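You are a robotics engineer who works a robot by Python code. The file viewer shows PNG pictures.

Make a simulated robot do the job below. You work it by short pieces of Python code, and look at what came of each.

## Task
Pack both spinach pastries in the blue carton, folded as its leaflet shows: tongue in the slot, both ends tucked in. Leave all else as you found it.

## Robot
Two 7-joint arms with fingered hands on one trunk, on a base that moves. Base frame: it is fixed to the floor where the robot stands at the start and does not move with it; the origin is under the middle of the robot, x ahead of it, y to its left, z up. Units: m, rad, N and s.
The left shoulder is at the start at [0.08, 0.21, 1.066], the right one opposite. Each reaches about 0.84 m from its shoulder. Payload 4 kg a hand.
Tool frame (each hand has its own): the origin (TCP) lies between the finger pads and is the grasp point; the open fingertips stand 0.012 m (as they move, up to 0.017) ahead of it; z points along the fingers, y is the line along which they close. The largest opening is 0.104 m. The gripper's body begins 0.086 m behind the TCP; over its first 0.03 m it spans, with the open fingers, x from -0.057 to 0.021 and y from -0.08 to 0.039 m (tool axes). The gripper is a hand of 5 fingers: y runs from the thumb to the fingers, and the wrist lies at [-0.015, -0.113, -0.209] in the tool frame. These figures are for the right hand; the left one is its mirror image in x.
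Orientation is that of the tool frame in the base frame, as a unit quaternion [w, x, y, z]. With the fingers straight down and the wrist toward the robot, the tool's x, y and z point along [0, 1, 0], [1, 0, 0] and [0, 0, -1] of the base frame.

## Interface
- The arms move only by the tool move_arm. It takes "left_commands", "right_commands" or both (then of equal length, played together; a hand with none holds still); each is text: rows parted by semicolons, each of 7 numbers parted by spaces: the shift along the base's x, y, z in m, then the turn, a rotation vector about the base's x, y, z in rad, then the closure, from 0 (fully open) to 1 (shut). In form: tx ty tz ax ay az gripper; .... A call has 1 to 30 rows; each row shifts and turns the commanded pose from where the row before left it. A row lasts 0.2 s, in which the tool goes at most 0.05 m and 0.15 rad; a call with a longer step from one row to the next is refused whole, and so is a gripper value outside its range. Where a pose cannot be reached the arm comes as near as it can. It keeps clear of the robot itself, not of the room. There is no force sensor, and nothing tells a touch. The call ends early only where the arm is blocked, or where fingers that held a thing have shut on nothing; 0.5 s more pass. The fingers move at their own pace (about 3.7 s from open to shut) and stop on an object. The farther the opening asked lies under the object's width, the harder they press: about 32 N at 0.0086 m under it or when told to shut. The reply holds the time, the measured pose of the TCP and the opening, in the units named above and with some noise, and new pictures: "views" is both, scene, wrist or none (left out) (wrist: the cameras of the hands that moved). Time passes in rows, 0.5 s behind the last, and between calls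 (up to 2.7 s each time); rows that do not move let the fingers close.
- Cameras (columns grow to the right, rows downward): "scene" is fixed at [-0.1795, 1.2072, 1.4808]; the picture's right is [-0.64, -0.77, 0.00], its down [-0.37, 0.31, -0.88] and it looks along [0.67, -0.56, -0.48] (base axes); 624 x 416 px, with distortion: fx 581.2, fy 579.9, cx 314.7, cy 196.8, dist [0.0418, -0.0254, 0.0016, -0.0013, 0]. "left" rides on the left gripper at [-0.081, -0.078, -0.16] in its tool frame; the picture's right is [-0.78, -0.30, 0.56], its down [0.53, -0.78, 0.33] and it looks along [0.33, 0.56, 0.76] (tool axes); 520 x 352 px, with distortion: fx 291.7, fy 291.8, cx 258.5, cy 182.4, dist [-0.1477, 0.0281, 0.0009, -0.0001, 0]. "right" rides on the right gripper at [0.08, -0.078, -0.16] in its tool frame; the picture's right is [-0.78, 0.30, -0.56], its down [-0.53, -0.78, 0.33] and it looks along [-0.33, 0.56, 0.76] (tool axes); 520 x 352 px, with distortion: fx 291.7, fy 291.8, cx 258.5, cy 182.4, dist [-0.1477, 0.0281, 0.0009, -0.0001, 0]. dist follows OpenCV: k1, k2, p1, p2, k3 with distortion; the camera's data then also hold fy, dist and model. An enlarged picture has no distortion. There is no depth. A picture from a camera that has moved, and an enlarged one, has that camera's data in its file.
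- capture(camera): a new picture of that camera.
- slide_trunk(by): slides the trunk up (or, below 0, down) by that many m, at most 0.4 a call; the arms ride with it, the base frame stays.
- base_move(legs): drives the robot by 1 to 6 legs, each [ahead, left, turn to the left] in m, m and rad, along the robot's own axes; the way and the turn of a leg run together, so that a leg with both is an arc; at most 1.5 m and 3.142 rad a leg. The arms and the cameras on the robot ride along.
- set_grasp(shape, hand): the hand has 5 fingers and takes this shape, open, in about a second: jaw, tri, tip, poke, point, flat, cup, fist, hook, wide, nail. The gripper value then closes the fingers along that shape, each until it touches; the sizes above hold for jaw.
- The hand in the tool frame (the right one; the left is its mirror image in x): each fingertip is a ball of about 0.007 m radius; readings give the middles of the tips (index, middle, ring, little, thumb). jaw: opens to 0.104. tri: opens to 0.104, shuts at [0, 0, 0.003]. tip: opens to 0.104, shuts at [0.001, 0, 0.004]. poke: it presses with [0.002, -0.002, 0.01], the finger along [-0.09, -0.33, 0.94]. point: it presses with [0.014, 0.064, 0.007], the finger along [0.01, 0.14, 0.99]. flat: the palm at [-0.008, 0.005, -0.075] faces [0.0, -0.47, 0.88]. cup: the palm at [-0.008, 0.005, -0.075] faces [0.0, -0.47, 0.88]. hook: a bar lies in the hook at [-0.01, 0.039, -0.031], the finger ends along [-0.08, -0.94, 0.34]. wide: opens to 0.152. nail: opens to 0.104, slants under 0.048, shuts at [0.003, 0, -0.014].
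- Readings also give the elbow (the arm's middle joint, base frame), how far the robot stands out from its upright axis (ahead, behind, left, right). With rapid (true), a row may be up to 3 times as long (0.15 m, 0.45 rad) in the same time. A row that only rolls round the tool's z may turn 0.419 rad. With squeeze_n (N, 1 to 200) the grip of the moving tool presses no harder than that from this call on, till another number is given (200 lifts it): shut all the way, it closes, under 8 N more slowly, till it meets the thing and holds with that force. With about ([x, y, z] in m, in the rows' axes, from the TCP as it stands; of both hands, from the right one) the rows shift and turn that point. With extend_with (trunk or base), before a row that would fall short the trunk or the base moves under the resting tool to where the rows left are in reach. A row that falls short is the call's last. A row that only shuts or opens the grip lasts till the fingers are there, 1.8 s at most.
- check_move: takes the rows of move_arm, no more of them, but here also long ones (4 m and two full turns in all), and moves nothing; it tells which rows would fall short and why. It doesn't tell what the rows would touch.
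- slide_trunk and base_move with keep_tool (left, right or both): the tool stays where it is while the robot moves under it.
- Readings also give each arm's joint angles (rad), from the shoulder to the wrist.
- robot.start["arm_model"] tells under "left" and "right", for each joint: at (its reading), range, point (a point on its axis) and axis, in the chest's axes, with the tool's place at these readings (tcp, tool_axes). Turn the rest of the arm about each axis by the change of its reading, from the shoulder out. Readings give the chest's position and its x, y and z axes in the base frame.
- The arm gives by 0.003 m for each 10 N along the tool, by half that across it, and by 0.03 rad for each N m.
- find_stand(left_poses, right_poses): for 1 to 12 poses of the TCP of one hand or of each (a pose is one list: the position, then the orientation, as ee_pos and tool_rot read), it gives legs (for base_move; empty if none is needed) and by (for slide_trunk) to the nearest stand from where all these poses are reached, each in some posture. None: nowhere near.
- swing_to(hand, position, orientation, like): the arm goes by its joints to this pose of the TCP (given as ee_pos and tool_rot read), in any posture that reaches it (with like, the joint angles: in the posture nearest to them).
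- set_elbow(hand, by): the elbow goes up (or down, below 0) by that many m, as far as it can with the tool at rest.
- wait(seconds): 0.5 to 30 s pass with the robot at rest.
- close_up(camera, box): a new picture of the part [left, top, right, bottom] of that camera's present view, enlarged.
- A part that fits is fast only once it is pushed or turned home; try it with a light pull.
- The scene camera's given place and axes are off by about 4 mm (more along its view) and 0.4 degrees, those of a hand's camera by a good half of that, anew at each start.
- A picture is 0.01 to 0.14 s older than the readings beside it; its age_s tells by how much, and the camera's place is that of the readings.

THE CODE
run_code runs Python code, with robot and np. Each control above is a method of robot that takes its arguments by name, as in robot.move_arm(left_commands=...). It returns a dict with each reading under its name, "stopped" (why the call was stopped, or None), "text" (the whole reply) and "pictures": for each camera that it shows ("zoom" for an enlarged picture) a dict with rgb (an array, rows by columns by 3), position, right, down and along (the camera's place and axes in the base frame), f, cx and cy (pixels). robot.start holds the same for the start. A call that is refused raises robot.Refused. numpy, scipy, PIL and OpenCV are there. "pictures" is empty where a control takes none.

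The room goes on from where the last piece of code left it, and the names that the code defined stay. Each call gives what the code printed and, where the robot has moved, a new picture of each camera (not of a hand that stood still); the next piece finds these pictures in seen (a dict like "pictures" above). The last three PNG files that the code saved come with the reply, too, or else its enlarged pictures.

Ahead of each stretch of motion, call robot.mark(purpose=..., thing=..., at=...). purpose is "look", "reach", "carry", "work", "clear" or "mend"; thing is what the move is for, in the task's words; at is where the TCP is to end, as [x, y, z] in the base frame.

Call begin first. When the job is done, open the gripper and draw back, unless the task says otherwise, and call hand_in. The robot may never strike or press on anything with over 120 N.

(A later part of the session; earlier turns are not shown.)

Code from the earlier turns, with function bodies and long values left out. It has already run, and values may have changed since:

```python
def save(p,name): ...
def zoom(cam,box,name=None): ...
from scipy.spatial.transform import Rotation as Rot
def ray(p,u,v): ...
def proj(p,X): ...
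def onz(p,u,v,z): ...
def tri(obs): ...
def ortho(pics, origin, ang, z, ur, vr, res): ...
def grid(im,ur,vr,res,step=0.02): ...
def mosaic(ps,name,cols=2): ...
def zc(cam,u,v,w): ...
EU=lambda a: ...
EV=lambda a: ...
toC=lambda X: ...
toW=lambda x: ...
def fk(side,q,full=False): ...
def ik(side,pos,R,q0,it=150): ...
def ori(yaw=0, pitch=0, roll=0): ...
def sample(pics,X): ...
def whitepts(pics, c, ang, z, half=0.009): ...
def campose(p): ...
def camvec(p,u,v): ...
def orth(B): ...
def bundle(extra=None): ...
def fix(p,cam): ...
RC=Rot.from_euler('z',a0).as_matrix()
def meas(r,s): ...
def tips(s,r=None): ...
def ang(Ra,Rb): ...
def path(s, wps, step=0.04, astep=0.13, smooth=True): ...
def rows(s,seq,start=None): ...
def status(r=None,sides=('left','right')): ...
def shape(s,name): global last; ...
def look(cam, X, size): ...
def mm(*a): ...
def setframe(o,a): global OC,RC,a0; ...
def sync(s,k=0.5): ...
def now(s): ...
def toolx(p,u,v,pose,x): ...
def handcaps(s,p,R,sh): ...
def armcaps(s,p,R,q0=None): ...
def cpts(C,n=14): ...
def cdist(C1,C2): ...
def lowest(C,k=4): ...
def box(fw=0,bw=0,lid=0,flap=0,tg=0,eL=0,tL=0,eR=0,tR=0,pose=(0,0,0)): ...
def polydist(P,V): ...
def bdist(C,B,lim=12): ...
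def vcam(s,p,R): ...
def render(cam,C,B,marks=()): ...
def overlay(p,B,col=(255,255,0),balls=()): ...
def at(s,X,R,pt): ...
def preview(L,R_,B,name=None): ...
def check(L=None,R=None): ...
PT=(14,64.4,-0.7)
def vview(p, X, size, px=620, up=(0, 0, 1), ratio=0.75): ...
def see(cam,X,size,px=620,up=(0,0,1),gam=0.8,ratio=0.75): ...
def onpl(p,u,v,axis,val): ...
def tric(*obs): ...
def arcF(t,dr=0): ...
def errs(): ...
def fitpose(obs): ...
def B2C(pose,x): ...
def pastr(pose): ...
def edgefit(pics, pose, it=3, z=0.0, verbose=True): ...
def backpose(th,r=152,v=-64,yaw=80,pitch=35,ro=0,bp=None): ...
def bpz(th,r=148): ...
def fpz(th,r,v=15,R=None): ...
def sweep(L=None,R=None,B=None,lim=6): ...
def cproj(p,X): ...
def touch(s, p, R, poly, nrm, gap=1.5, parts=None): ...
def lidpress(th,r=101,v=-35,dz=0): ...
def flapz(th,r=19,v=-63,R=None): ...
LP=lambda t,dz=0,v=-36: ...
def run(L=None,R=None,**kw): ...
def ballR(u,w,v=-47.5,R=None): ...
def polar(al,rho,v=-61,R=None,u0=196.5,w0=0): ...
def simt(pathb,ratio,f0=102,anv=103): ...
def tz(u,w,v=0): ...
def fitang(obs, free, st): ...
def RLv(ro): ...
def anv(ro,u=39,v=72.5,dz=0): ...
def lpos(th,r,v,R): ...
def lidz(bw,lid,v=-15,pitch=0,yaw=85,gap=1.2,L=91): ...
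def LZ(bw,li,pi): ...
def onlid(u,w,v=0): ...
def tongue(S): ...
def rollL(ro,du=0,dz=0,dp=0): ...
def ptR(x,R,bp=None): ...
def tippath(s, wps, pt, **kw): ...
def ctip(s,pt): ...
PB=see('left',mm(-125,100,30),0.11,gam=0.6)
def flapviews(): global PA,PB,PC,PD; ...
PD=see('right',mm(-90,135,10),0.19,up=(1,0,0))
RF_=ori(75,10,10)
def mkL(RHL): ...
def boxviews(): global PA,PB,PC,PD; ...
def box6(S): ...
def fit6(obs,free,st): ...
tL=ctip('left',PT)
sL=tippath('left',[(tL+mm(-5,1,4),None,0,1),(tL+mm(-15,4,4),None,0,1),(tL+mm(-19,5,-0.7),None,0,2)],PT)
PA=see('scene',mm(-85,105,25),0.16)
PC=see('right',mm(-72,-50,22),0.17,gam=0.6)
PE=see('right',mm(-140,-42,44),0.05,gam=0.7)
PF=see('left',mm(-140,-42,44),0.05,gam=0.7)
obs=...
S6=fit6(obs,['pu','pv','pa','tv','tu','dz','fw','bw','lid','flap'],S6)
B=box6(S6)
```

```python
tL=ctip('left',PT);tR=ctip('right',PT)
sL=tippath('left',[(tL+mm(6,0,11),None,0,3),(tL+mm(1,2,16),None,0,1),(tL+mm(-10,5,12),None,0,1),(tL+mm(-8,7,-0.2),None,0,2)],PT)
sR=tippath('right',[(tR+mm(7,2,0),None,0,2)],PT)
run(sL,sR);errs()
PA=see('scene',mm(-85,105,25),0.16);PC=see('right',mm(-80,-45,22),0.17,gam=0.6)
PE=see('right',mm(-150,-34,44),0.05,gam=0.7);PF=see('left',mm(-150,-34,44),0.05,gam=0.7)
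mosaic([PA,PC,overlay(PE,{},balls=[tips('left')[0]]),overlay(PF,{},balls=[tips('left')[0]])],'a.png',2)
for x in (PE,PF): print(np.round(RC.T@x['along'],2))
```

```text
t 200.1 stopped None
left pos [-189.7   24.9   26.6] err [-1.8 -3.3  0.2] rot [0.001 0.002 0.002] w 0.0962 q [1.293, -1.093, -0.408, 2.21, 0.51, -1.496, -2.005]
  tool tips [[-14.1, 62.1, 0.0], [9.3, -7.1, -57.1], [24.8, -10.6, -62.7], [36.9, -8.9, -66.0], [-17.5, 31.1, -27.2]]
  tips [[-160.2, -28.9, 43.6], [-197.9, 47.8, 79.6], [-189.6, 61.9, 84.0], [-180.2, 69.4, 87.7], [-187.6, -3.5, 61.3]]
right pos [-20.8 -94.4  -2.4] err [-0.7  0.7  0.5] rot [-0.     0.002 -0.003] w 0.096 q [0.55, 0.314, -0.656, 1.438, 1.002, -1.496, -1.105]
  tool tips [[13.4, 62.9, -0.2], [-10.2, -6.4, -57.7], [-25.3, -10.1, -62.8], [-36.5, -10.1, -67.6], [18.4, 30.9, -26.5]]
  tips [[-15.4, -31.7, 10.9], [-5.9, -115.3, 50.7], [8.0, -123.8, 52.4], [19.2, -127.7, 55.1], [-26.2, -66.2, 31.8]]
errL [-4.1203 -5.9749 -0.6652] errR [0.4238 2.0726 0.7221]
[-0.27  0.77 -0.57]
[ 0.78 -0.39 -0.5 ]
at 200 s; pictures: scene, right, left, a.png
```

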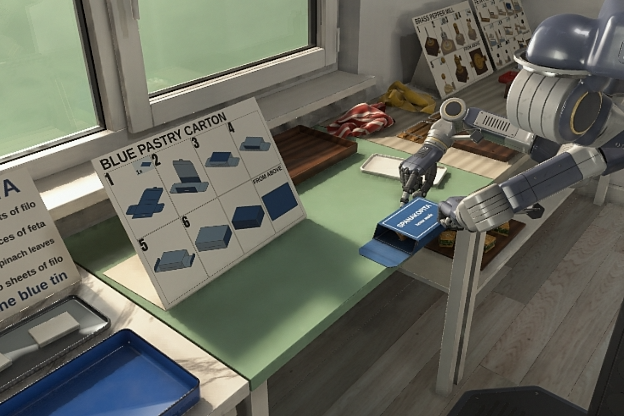

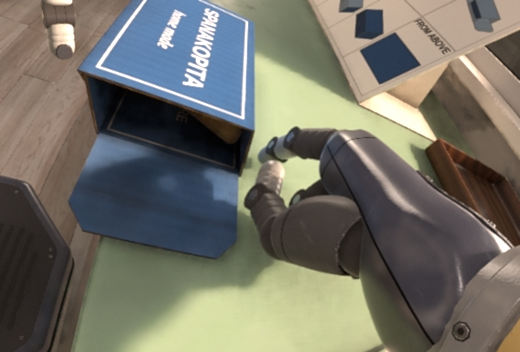

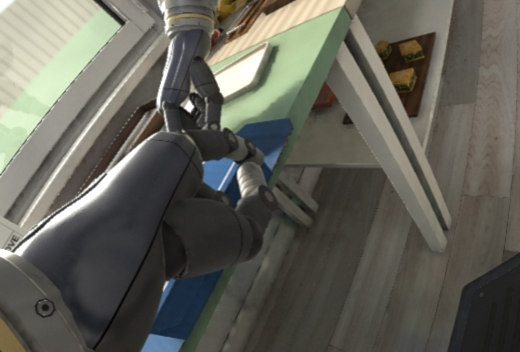

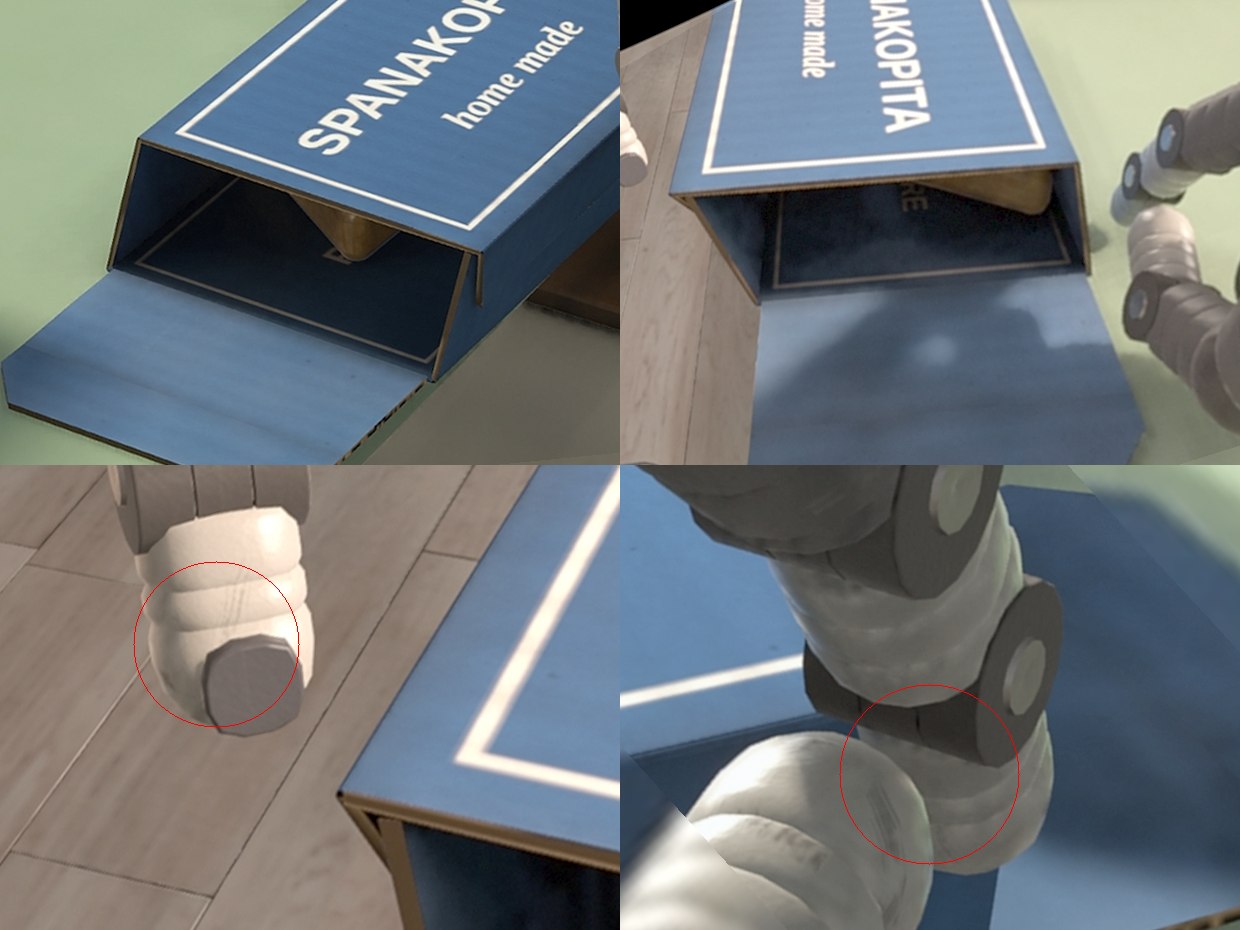

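```python
tL=ctip('left',PT);tR=ctip('right',PT)
sL=tippath('left',[(tL+mm(8,0,1.6),None,0,2),(tL+mm(15,0,1.4),None,0,3),(tL+mm(26,-1.5,1.0),None,0,5)],PT)
sR=tippath('right',[(tR+mm(-3,1,0),None,0,5),(tR+mm(-7,3,0.5),None,0,5)],PT)
run(sL,sR);errs()
def cornerviews():
    global PA,PC,PE,PF
    X=tips('left')[0]+mm(7,-3,0)
    PA=see('scene',mm(-85,105,25),0.16);PC=see('right',mm(-80,-45,22),0.17,gam=0.6)
    PE=see('right',X,0.05,gam=0.7);PF=see('left',X,0.05,gam=0.7)
    mosaic([PA,PC,PE,PF],'a.png',2)
cornerviews()
```

```text
t 202.6 stopped None
left pos [-164.7   21.5   29.1] err [-2.8 -5.2  1.7] rot [-0.011 -0.004 -0.018] w 0.0 q [1.307, -1.018, -0.531, 2.175, 0.457, -1.501, -1.901]
  tool tips [[-17.0, 61.6, -0.5], [9.3, -7.1, -57.1], [24.8, -10.6, -62.7], [36.9, -8.9, -66.0], [-17.5, 31.1, -27.2]]
  tips [[-138.9, -34.1, 47.3], [-172.7, 45.2, 81.8], [-164.3, 59.1, 86.1], [-154.7, 66.5, 89.7], [-163.4, -6.5, 64.2]]
right pos [-25.1 -94.2  -1.8] err [ 1.9 -2.1  0.6] rot [-0.004  0.    -0.021] w 0.096 q [0.562, 0.288, -0.654, 1.471, 0.981, -1.494, -1.091]
  tool tips [[11.0, 64.0, 0.3], [-10.2, -6.4, -57.7], [-25.3, -10.1, -62.8], [-36.5, -10.1, -67.6], [18.4, 30.9, -26.5]]
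  tips [[-16.1, -31.1, 10.5], [-10.7, -115.2, 51.4], [3.0, -123.9, 53.1], [14.2, -128.0, 55.9], [-30.0, -65.8, 32.3]]
errL [-3.7989 -5.0784  1.6646] errR [ 2.0121 -0.2766 -0.1547]
at 203 s; pictures: scene, right, left, a.png
```

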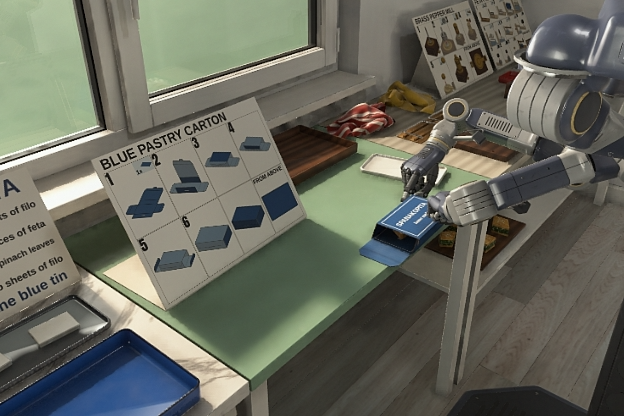

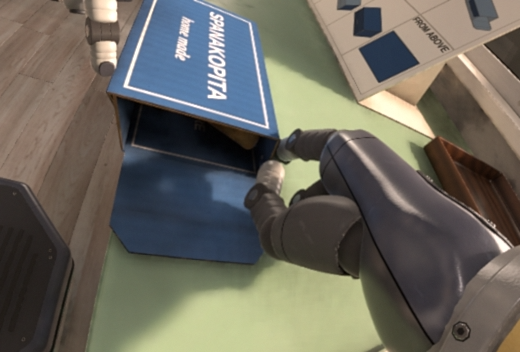

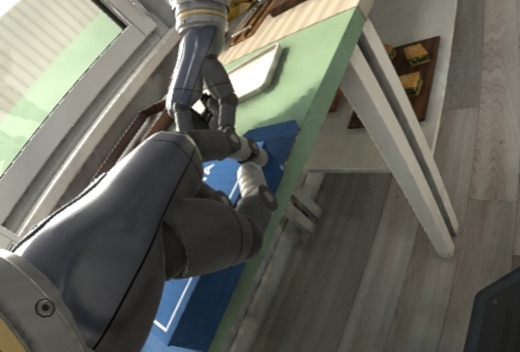

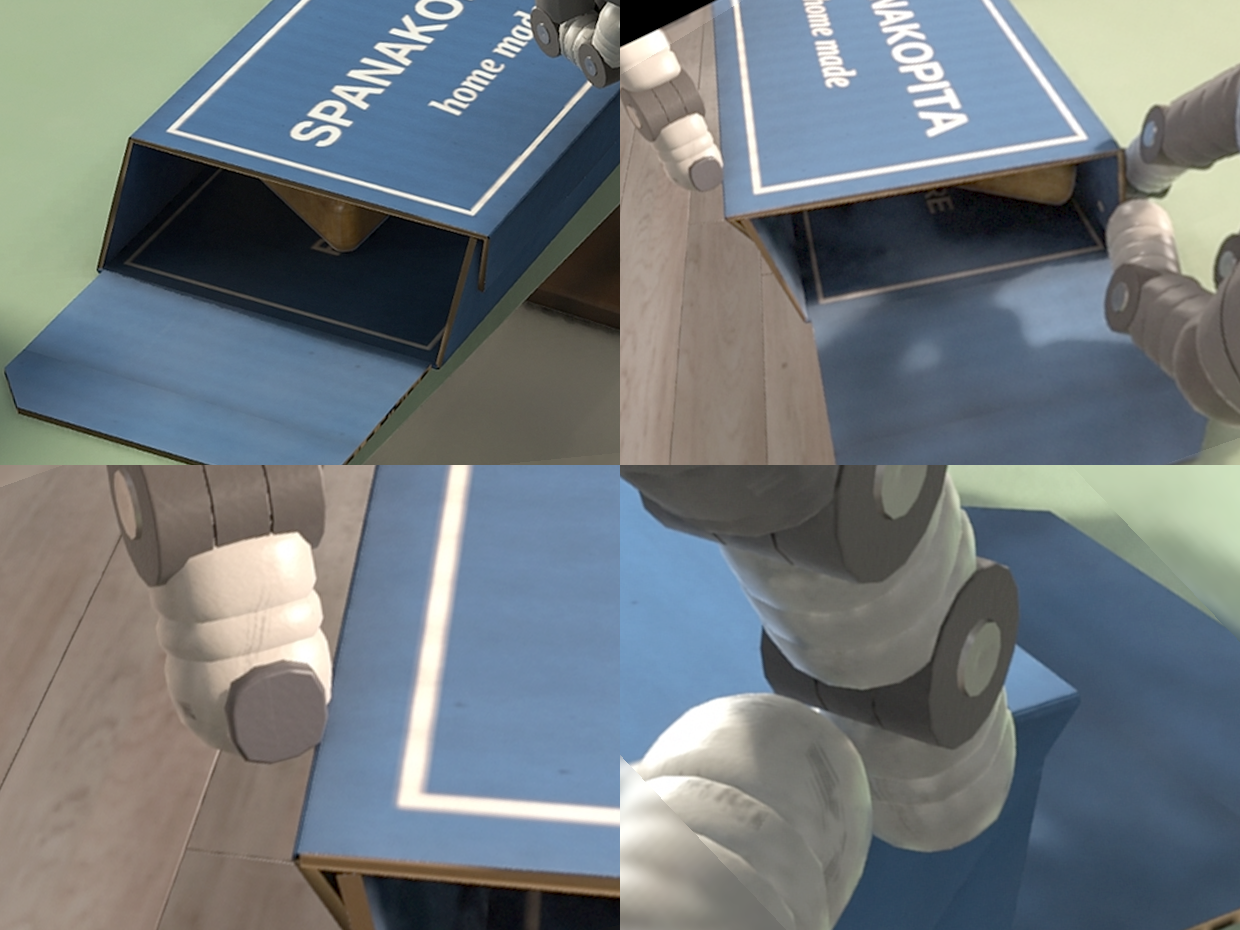

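```python
obs=[(PA,'bw',3,103,270),(PA,'bw',2,133,143),(PA,'lid',2,484,239),(PA,'flap',2,481,290),(PA,'fw',2,469,237),(PA,'fw',3,434,365),(PA,'tL',3,17,410),(PA,'tL',4,6,368),
(PC,'bw',1,1117-620,153),(PE,'lid',1,308,866-465),(PC,'fw',0,809-620,320),(PE,'fw',1,358,876-465)]
S6=fit6(obs,['pu','pv','pa','tv','tu','dz','fw','bw','lid','flap'],S6)
B=box6(S6);print(np.round(B['base']*1000,1),np.round(B['lid']*1000,1))
q=[see('right',mm(-28,-35,15),0.05,gam=0.4),see('right',mm(-110,-20,15),0.09,gam=0.35),see('scene',mm(-30,108,22),0.07,gam=0.5),see('left',mm(-128,30,20),0.08,gam=0.5)]
mosaic(q,'a.png',2)
```

```text
{'pu': -71.4, 'pv': 32.8, 'pa': 3.0, 'tv': 0.2, 'tu': 0.6, 'dz': -1.5, 'fw': 77.9, 'bw': 104.3, 'lid': 76.2, 'flap': 105.2} res mm [-1.3, 0.6, -0.1, -1.0, 0.8, -0.3, -0.2, 0.3, 0.4, -0.6, 0.3, 0.6, -0.1, 0.2, -0.7, 0.9, 0.9, -0.1, -0.9, 0.0, -0.4, 0.3, 0.1, -0.1]
[[-116.7  -49.3   -2.1]
 [ -17.8  -44.2   -2.4]
 [ -26.   114.9   -0.8]
 [-124.9  109.8   -0.6]] [[ -28.9  -45.2   41.7]
 [-130.3  -50.5   41. ]
 [-138.5  108.7   42.6]
 [ -37.1  113.9   43.3]]
at 203 s; pictures: a.png
```

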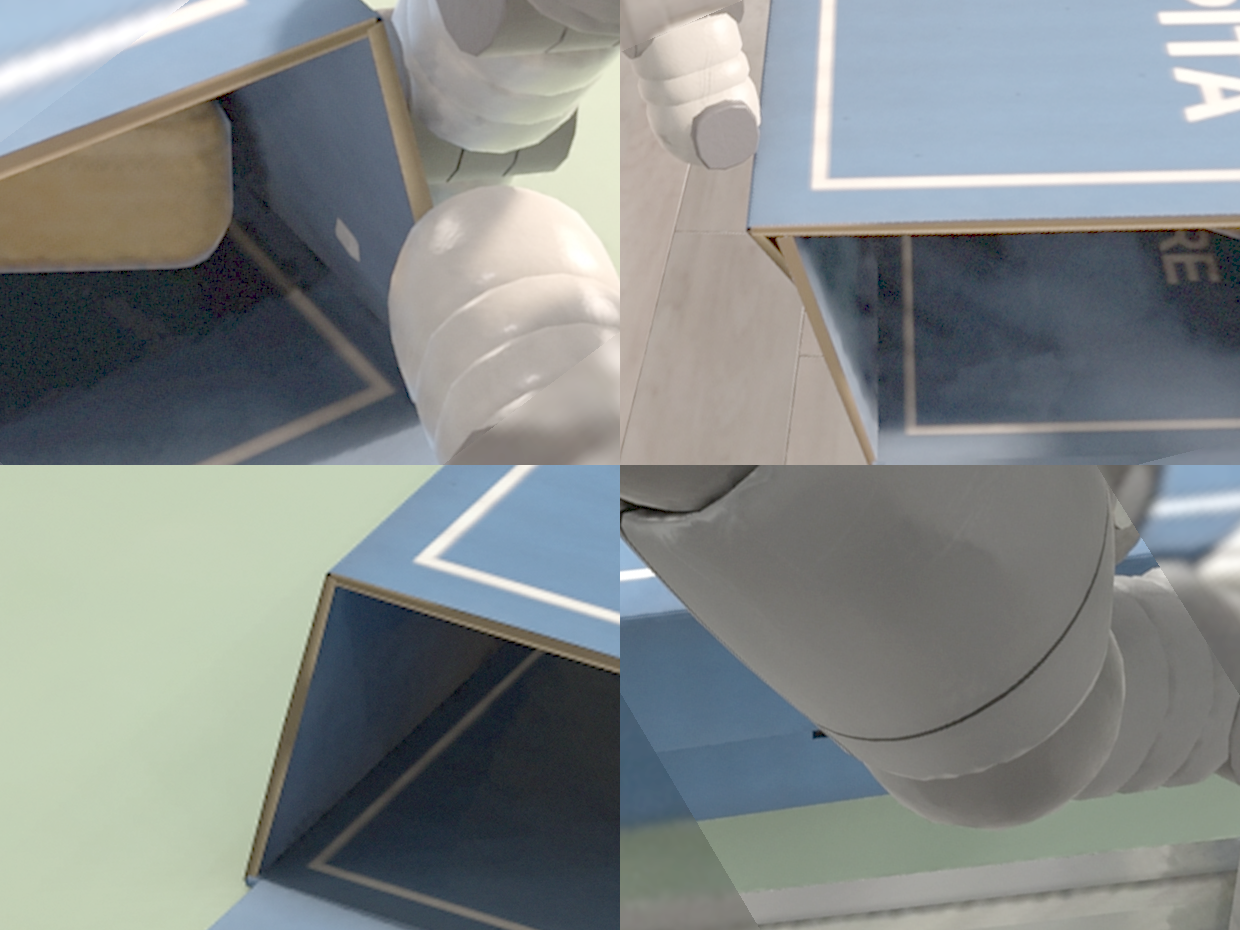

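```python
tL=ctip('left',PT);tR=ctip('right',PT)
sL=tippath('left',[(tL+mm(4,1,0.5),None,0,4)],PT)
sR=tippath('right',[(tR+mm(-4,-0.5,0.3),None,0,4)],PT)
run(sL,sR);errs();cornerviews()
```

```text
t 203.9 stopped None
left pos [-164.1   23.7   28.6] err [-6.2 -4.   0.7] rot [-0.012 -0.004 -0.031] w 0.0 q [1.311, -1.002, -0.543, 2.168, 0.452, -1.515, -1.895]
  tool tips [[-14.7, 60.4, 0.4], [9.3, -7.1, -57.1], [24.8, -10.6, -62.7], [36.9, -8.9, -66.0], [-17.5, 31.1, -27.2]]
  tips [[-137.9, -30.0, 45.6], [-171.8, 47.6, 81.3], [-163.1, 61.4, 85.5], [-153.4, 68.7, 89.1], [-163.2, -4.3, 63.7]]
right pos [-25.9 -94.2  -0.6] err [ 5.1 -1.5  1.5] rot [-0.005 -0.004 -0.04 ] w 0.096 q [0.567, 0.276, -0.651, 1.484, 0.97, -1.489, -1.084]
  tool tips [[11.6, 65.4, -0.8], [-10.2, -6.4, -57.7], [-25.3, -10.1, -62.8], [-36.5, -10.1, -67.6], [18.4, 30.9, -26.5]]
  tips [[-15.8, -30.0, 13.1], [-12.2, -115.4, 52.7], [1.4, -124.3, 54.5], [12.5, -128.6, 57.3], [-30.5, -65.6, 33.5]]
errL [-4.7106 -5.4517  1.2233] errR [ 6.1408 -2.1887 -0.0079]
at 204 s; pictures: scene, a.png
```

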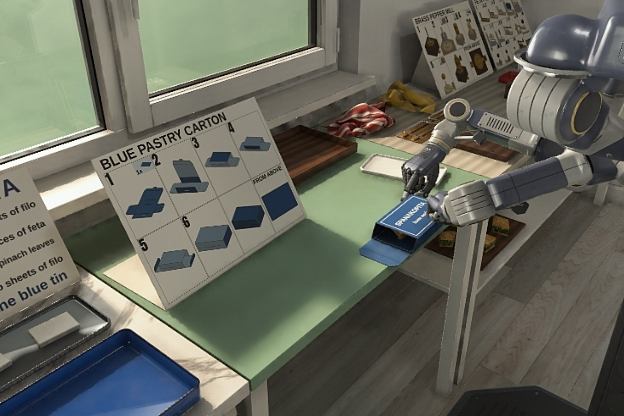

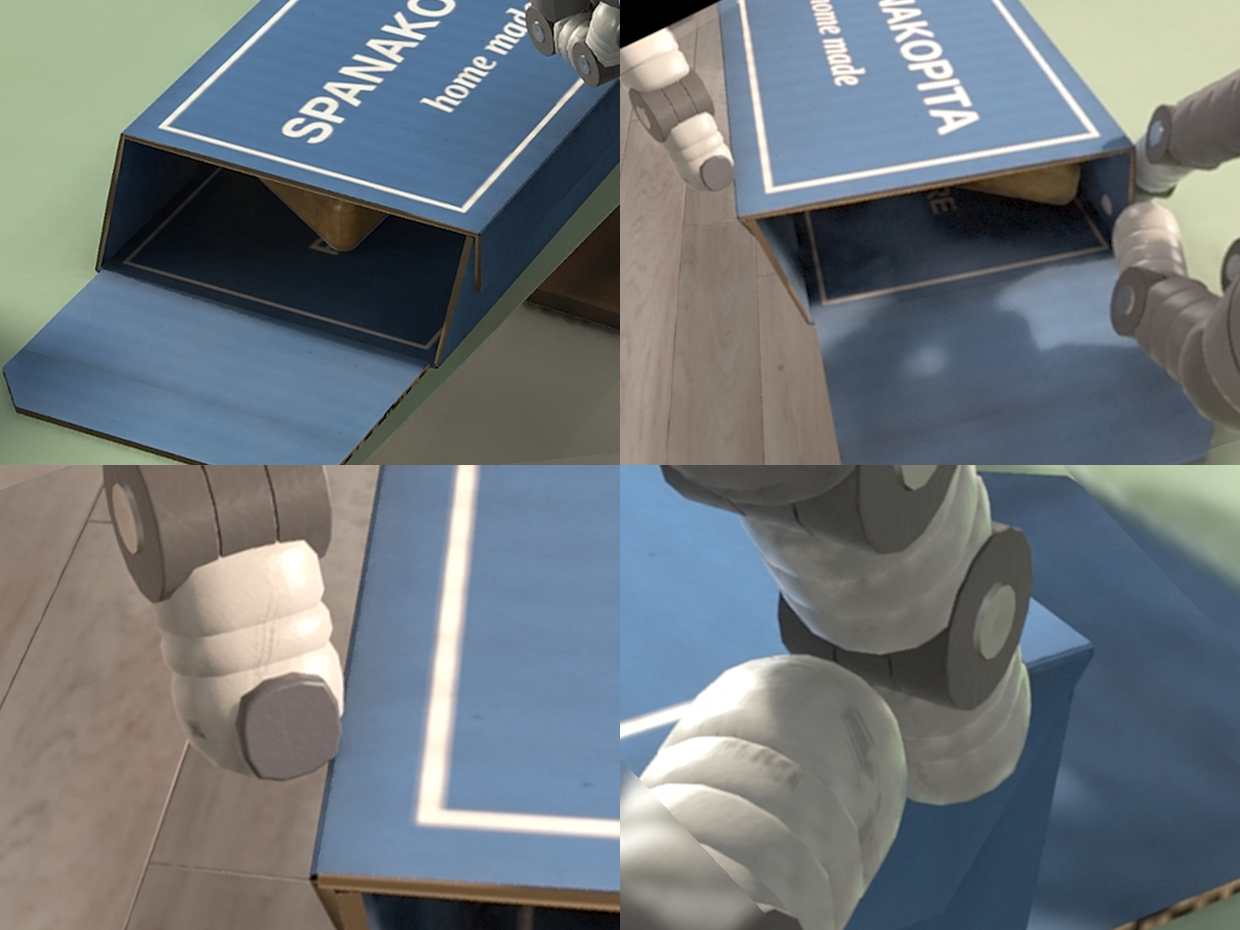

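```python
tL=ctip('left',PT)
sL=tippath('left',[(tL+mm(5,0.3,0.9),None,0,4)],PT)
run(sL,None);errs();cornerviews();status(None,['right'])
```

```text
t 205.3 stopped None
left pos [-159.7   21.1   29.6] err [-6.8 -7.   0.8] rot [-0.013 -0.005 -0.036] w 0.0961 q [1.295, -0.984, -0.564, 2.168, 0.449, -1.511, -1.862]
  tool tips [[-14.1, 60.6, 0.3], [9.3, -7.1, -57.1], [24.8, -10.6, -62.7], [36.9, -8.9, -66.0], [-17.5, 31.1, -27.2]]
  tips [[-133.2, -32.5, 46.9], [-167.3, 45.0, 82.2], [-158.6, 58.8, 86.5], [-148.9, 66.1, 90.1], [-158.9, -6.9, 64.7]]
errL [-7.1756 -8.3709  1.4081] errR [ 7.2573 -0.8013  0.4297]
t 205.3 stopped None
right pos [-25.  -95.1  -1.4] err [ 6.1 -2.4  0.7] rot [-0.006  0.001 -0.045] w 0.096 q [0.567, 0.278, -0.651, 1.485, 0.969, -1.489, -1.073]
  tool tips [[12.3, 62.6, -0.2], [-10.2, -6.4, -57.7], [-25.3, -10.1, -62.8], [-36.5, -10.1, -67.6], [18.4, 30.9, -26.5]]
  tips [[-16.0, -33.2, 11.3], [-11.0, -116.3, 51.8], [2.5, -125.3, 53.6], [13.5, -129.7, 56.3], [-29.2, -66.4, 32.6]]
at 205 s; pictures: scene, left, a.png
```

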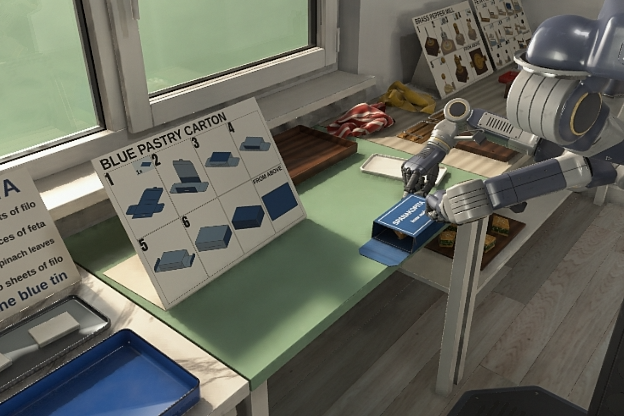

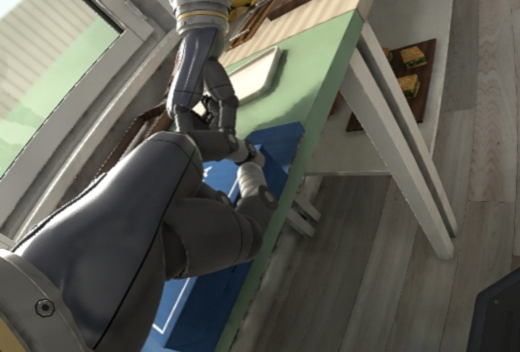

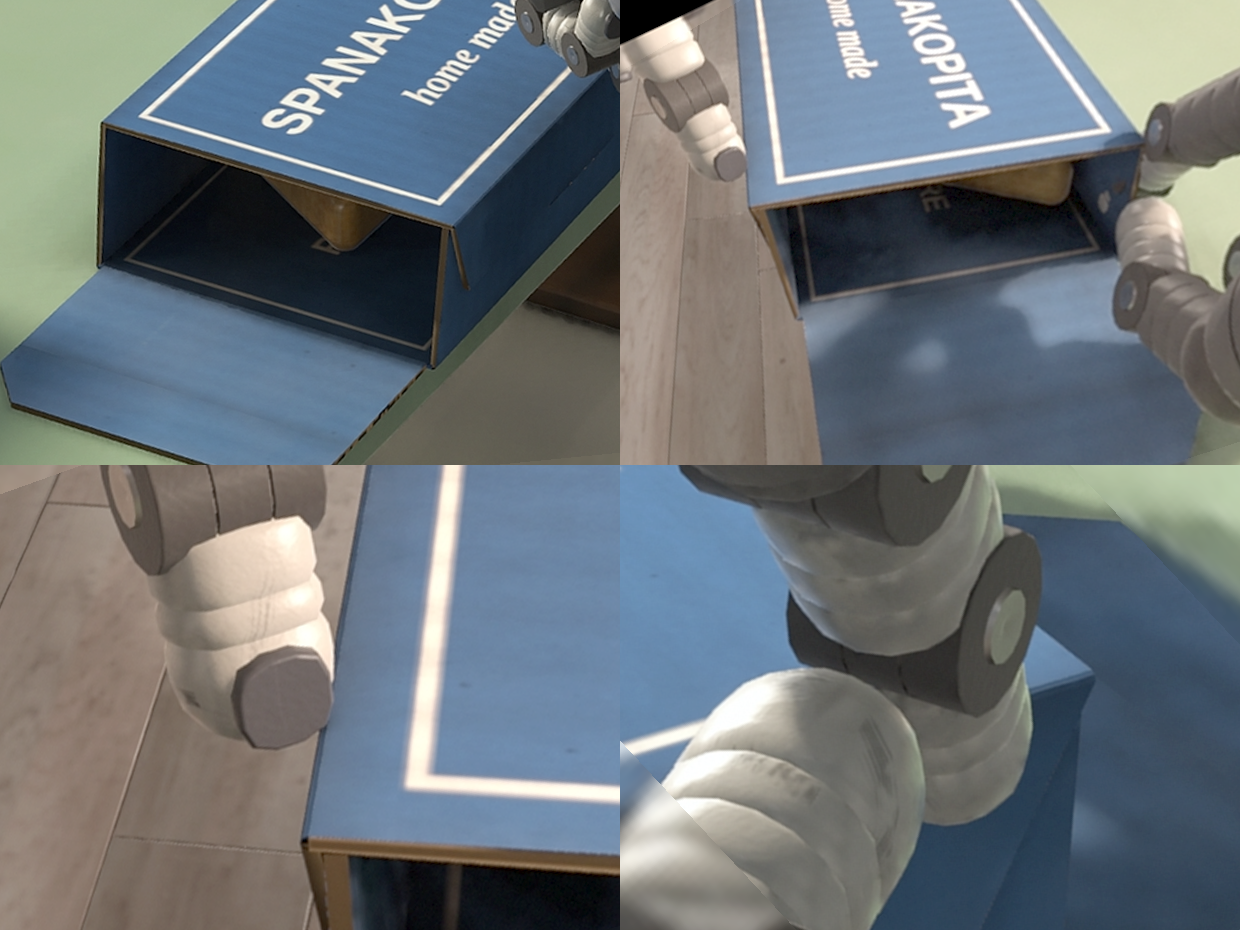

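```python
obs=[(PA,'bw',3,102,265),(PA,'bw',2,106,126),(PA,'lid',2,451,231),(PA,'flap',2,464,290),(PA,'fw',2,442,231),(PA,'fw',3,430,364),(PA,'tL',3,12,404),(PA,'tL',4,1,364),
(PC,'bw',1,1139-620,148),(PE,'lid',1,316,848-465),(PC,'fw',0,802-620,317),(PE,'fw',1,348,853-465)]
S6=fit6(obs,['pu','pv','pa','tv','tu','dz','fw','bw','lid','flap'],S6)
B=box6(S6);print(np.round(B['base']*1000,1),np.round(B['lid']*1000,1))
q=[see('right',mm(-22,-35,20),0.06,gam=0.5),overlay(PA,B)]
mosaic(q,'a.png',2)
R2=Rot.from_euler('y',8,degrees=True).as_matrix()@RF_;print(R2[:,2]);print(lowest(handcaps('right',at('right',mm(-16,-33,11),R2,PT),R2,'point')))
```

```text
{'pu': -71.9, 'pv': 32.6, 'pa': 1.8, 'tv': 0.2, 'tu': 0.4, 'dz': -1.0, 'fw': 86.3, 'bw': 94.5, 'lid': 86.6, 'flap': 94.7} res mm [-1.4, 1.0, -0.4, -0.4, 0.7, -0.5, 0.1, -0.1, 0.1, -1.5, 0.0, 0.7, -0.4, 0.6, -0.6, 0.7, 1.0, -1.1, -1.2, 0.6, -0.8, 0.6, -0.3, 0.3]
[[-118.9  -48.6   -1.4]
 [ -19.9  -45.5   -1.7]
 [ -25.   113.8   -0.6]
 [-123.9  110.7   -0.2]] [[ -23.3  -45.9   43.6]
 [-124.7  -49.1   42.1]
 [-129.7  110.2   43.2]
 [ -28.3  113.4   44.7]]
[-0.254   0.212  -0.9437]
[(3.7, 'r_idx2'), (12.0, 'r_mid1'), (12.7, 'r_mid2'), (13.5, 'r_ring1')]
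at 205 s; pictures: a.png
```

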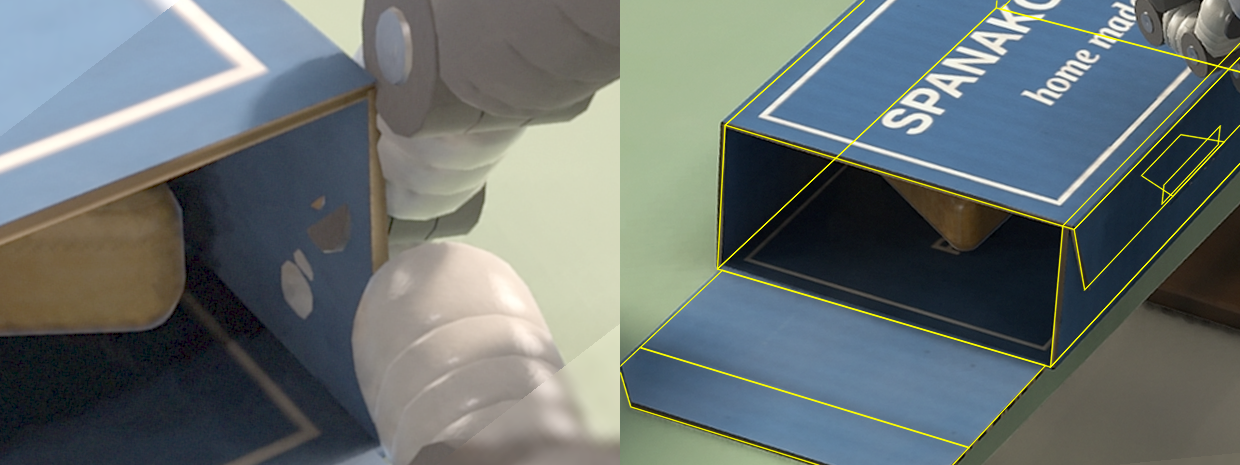

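```python
tL=ctip('left',PT);tR=ctip('right',PT)
RF2_=Rot.from_euler('y',10,degrees=True).as_matrix()@RF_
sL=tippath('left',[(tL,None,0,1),(tL+mm(4.5,0.7,0.2),None,0,4)],PT)
sR=tippath('right',[(tR+mm(0,0,-1.0),RF2_,0,4)],PT)
assert check(sL,sR)
run(sL,sR);errs();cornerviews()
```

```text
every row is in reach
t 206.8 stopped None
left pos [-156.2   23.    29.9] err [-7.8 -5.8  0.9] rot [-0.011 -0.005 -0.042] w 0.0 q [1.307, -0.962, -0.581, 2.157, 0.445, -1.52, -1.85]
  tool tips [[-13.8, 62.9, -0.1], [9.3, -7.1, -57.1], [24.8, -10.6, -62.7], [36.9, -8.9, -66.0], [-17.5, 31.1, -27.2]]
  tips [[-128.4, -32.2, 48.1], [-163.7, 46.9, 82.6], [-154.9, 60.6, 86.9], [-145.1, 67.8, 90.5], [-155.6, -5.1, 65.0]]
right pos [-25.8 -93.6  -1.5] err [ 7.6 -0.9  0.5] rot [-0.004  0.002 -0.05 ] w 0.096 q [0.541, 0.387, -0.688, 1.354, 1.061, -1.541, -0.949]
  tool tips [[14.2, 61.5, -0.2], [-10.2, -6.4, -57.7], [-25.3, -10.1, -62.8], [-36.5, -10.1, -67.6], [18.4, 30.9, -26.5]]
  tips [[-16.5, -32.3, 10.6], [-2.9, -115.4, 48.3], [10.6, -124.5, 47.5], [22.0, -129.0, 48.2], [-23.9, -65.3, 33.0]]
errL [-7.1371 -6.0996  1.482 ] errR [ 7.3282 -1.8135 -0.272 ]
at 207 s; pictures: scene, right, left, a.png
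```

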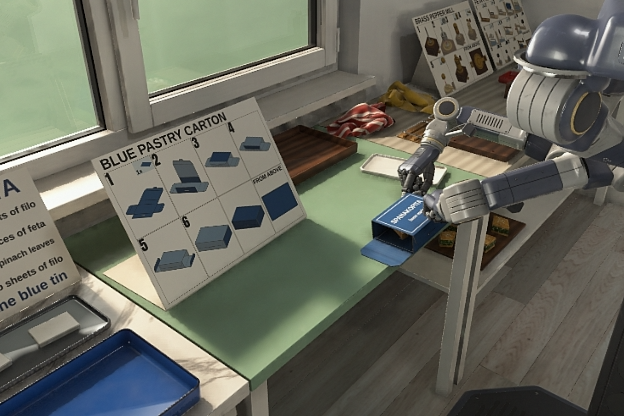

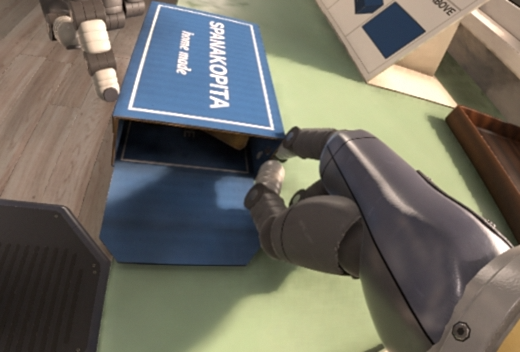

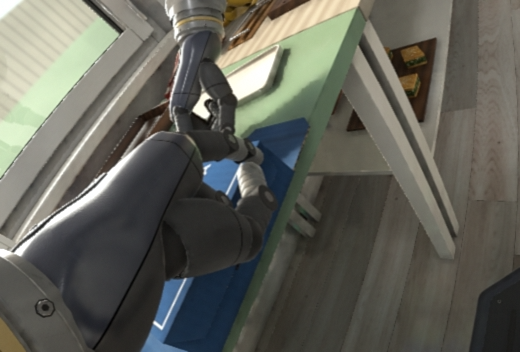

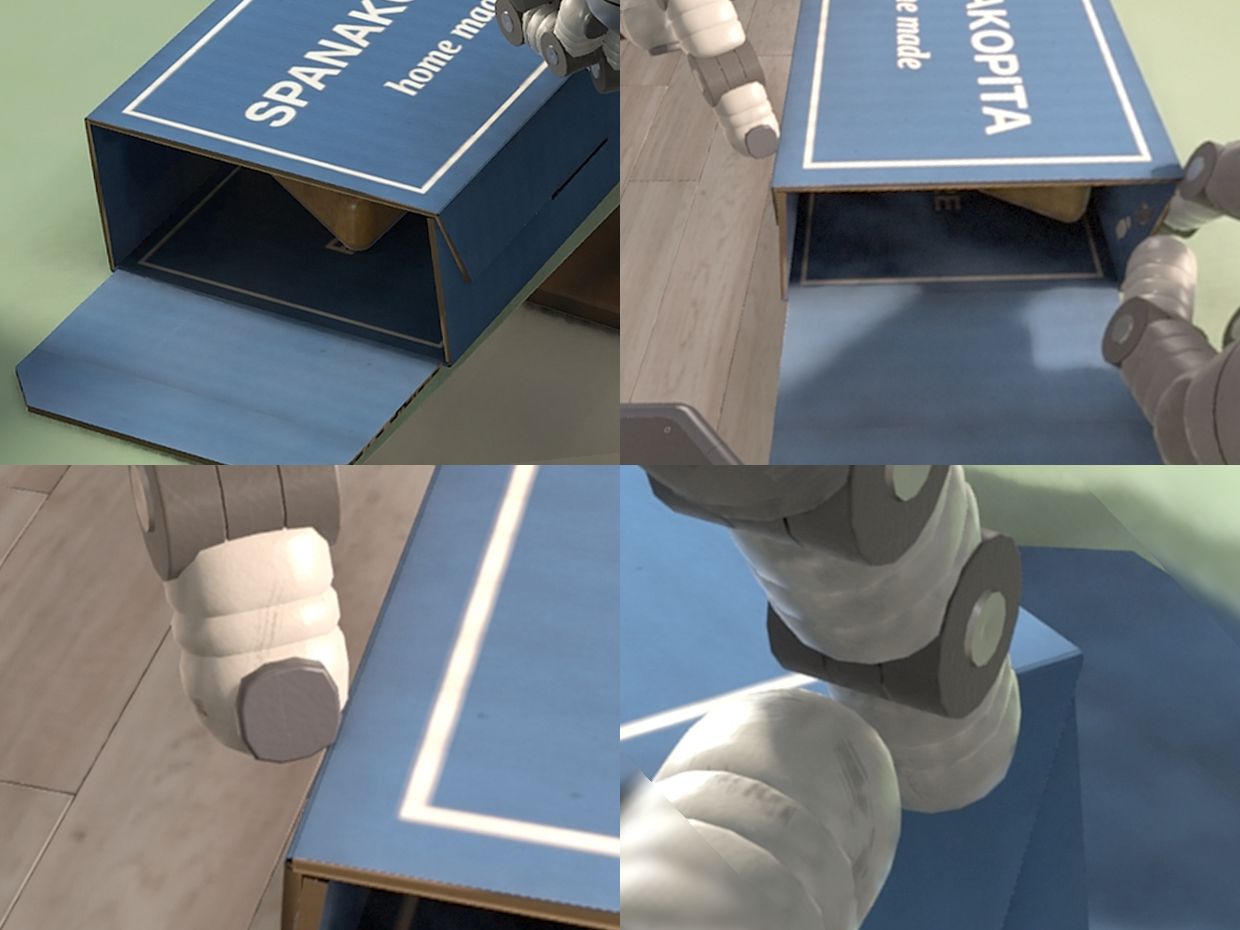

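```python
obs=[(PA,'bw',3,114,269),(PA,'bw',2,90,123),(PA,'lid',2,435,218),(PA,'flap',2,466,283),(PA,'fw',2,427,218),(PA,'fw',3,444,362),(PA,'tL',3,28,406),(PA,'tL',4,16,366),
(PC,'bw',1,1180-620,181),(PE,'lid',1,299,869-465),(PC,'fw',0,790-620,297),(PE,'fw',1,329,880-465)]
S6=fit6(obs,['pu','pv','pa','tv','tu','dz','fw','bw','lid','flap'],S6)
tL=ctip('left',PT);tR=ctip('right',PT)
sL=tippath('left',[(tL+mm(-11.5,2.5,0.3),None,0,6)],PT)
sR=tippath('right',[(tR+mm(11,-3,0),None,0,6)],PT)
run(sL,sR);errs();cornerviews()
```

```text
{'pu': -75.1, 'pv': 31.2, 'pa': 2.1, 'tv': 1.1, 'tu': 0.5, 'dz': -0.7, 'fw': 96.8, 'bw': 83.8, 'lid': 97.2, 'flap': 83.8} res mm [-0.9, 0.6, -0.4, -1.0, 0.5, -0.4, 0.0, -0.1, 0.1, -0.9, 0.4, 0.4, -0.5, 0.6, -0.6, 0.9, 0.3, -0.6, -0.5, 0.5, -0.9, 0.6, -0.1, 0.1]
t 208.5 stopped None
left pos [-162.8   27.1   31.1] err [-2.9 -4.1  1.8] rot [-0.005 -0.004 -0.013] w 0.096 q [1.323, -1.007, -0.538, 2.18, 0.45, -1.515, -1.895]
  tool tips [[-10.4, 63.2, -1.1], [9.3, -7.1, -57.1], [24.8, -10.6, -62.7], [36.9, -8.9, -66.0], [-17.5, 31.1, -27.2]]
  tips [[-130.8, -25.1, 50.0], [-170.9, 50.5, 83.9], [-162.5, 64.4, 88.3], [-152.9, 71.9, 91.9], [-161.3, -1.1, 66.0]]
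right pos [-22.1 -94.5  -2.2] err [ 0.3  1.2 -0.2] rot [-0.001  0.001 -0.018] w 0.0 q [0.524, 0.421, -0.686, 1.312, 1.086, -1.546, -0.976]
  tool tips [[17.1, 60.1, 0.9], [-10.2, -6.4, -57.7], [-25.3, -10.1, -62.8], [-36.5, -10.1, -67.6], [18.4, 30.9, -26.5]]
  tips [[-18.2, -33.3, 9.8], [1.4, -115.7, 47.5], [15.3, -124.4, 46.8], [26.7, -128.5, 47.5], [-21.1, -66.2, 32.4]]
errL [-1.7523 -3.9726 -0.1124] errR [0.4678 0.4687 0.4058]
at 209 s; pictures: scene, right, left, a.png
```

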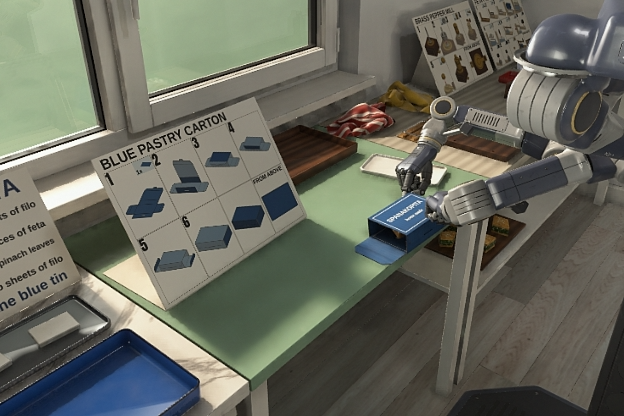

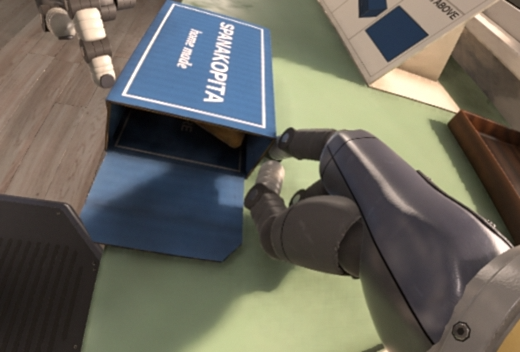

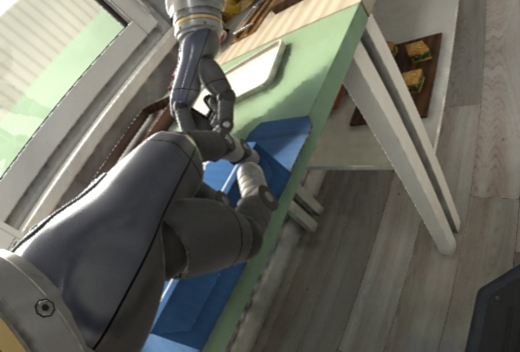

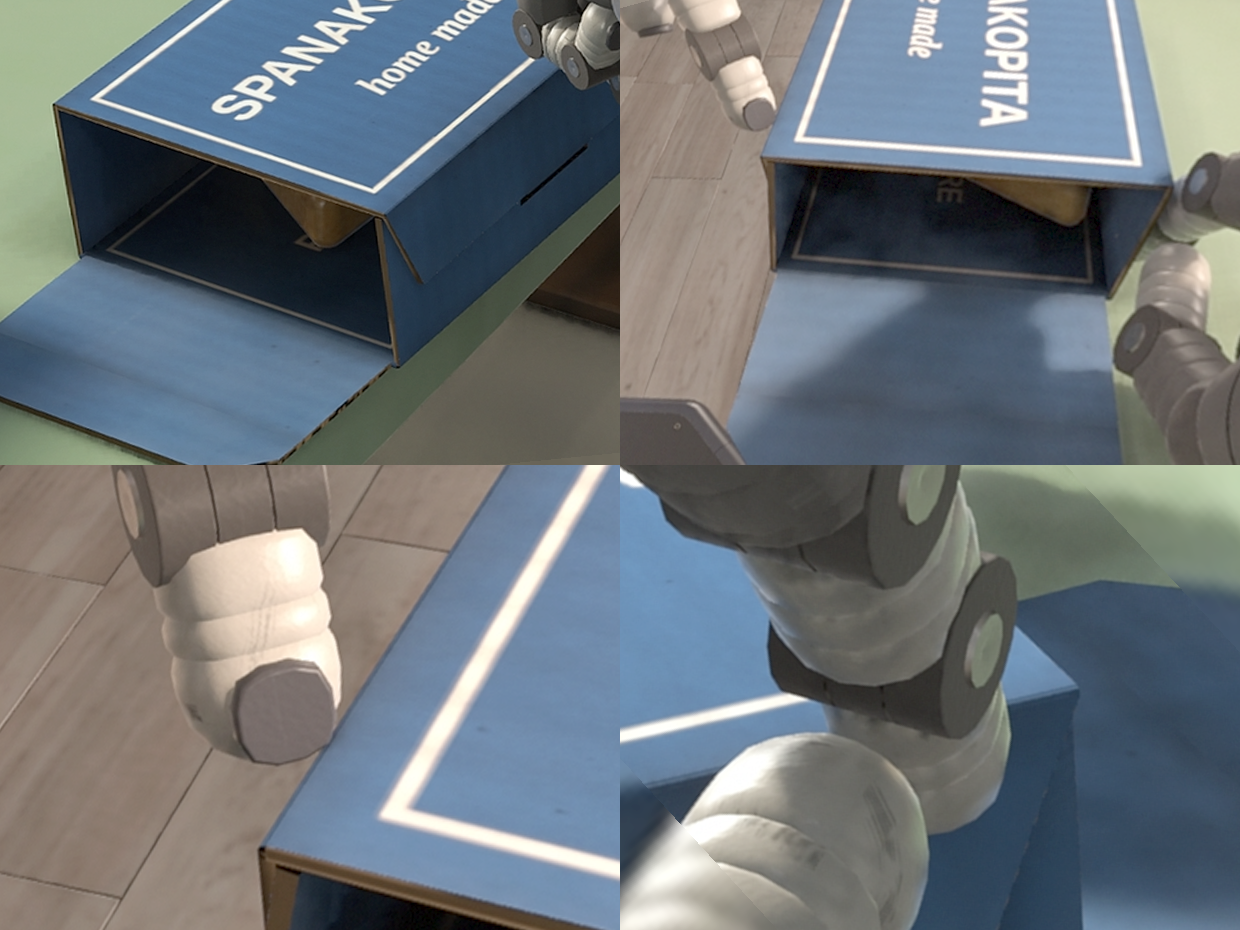

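```python
tL=ctip('left',PT);tR=ctip('right',PT)
sL=tippath('left',[(tL+mm(-1,-2,0),None,0,2),(tL+mm(-4.5,-2,0),None,0,3)],PT)
sR=tippath('right',[(tR+mm(0.5,0.5,0),None,0,2),(tR+mm(3,0.5,0),None,0,3)],PT)
run(sL,sR);errs();cornerviews()
```

```text
t 210.1 stopped None
left pos [-165.8   28.    28.2] err [-1.4 -1.2 -1.1] rot [-0.    -0.001  0.002] w 0.0 q [1.309, -1.025, -0.518, 2.183, 0.457, -1.492, -1.904]
  tool tips [[-12.9, 63.5, 0.2], [9.3, -7.1, -57.1], [24.8, -10.6, -62.7], [36.9, -8.9, -66.0], [-17.5, 31.1, -27.2]]
  tips [[-134.4, -26.0, 45.6], [-174.0, 51.0, 81.2], [-165.8, 65.0, 85.6], [-156.4, 72.6, 89.2], [-163.8, -0.4, 63.0]]
right pos [-21.2 -95.5  -1.8] err [-1.7 -0.3  0.2] rot [ 0.006 -0.002 -0.   ] w 0.0 q [0.517, 0.429, -0.686, 1.299, 1.098, -1.55, -0.991]
  tool tips [[14.6, 63.4, 0.1], [-10.2, -6.4, -57.7], [-25.3, -10.1, -62.8], [-36.5, -10.1, -67.6], [18.4, 30.9, -26.5]]
  tips [[-14.8, -32.0, 11.0], [2.5, -116.6, 47.9], [16.5, -125.1, 47.1], [28.1, -128.9, 47.8], [-20.7, -67.4, 33.0]]
errL [-1.8563 -2.8827 -0.1639] errR [-2.1586  0.8047 -0.3139]
at 210 s; pictures: scene, left, a.png
```

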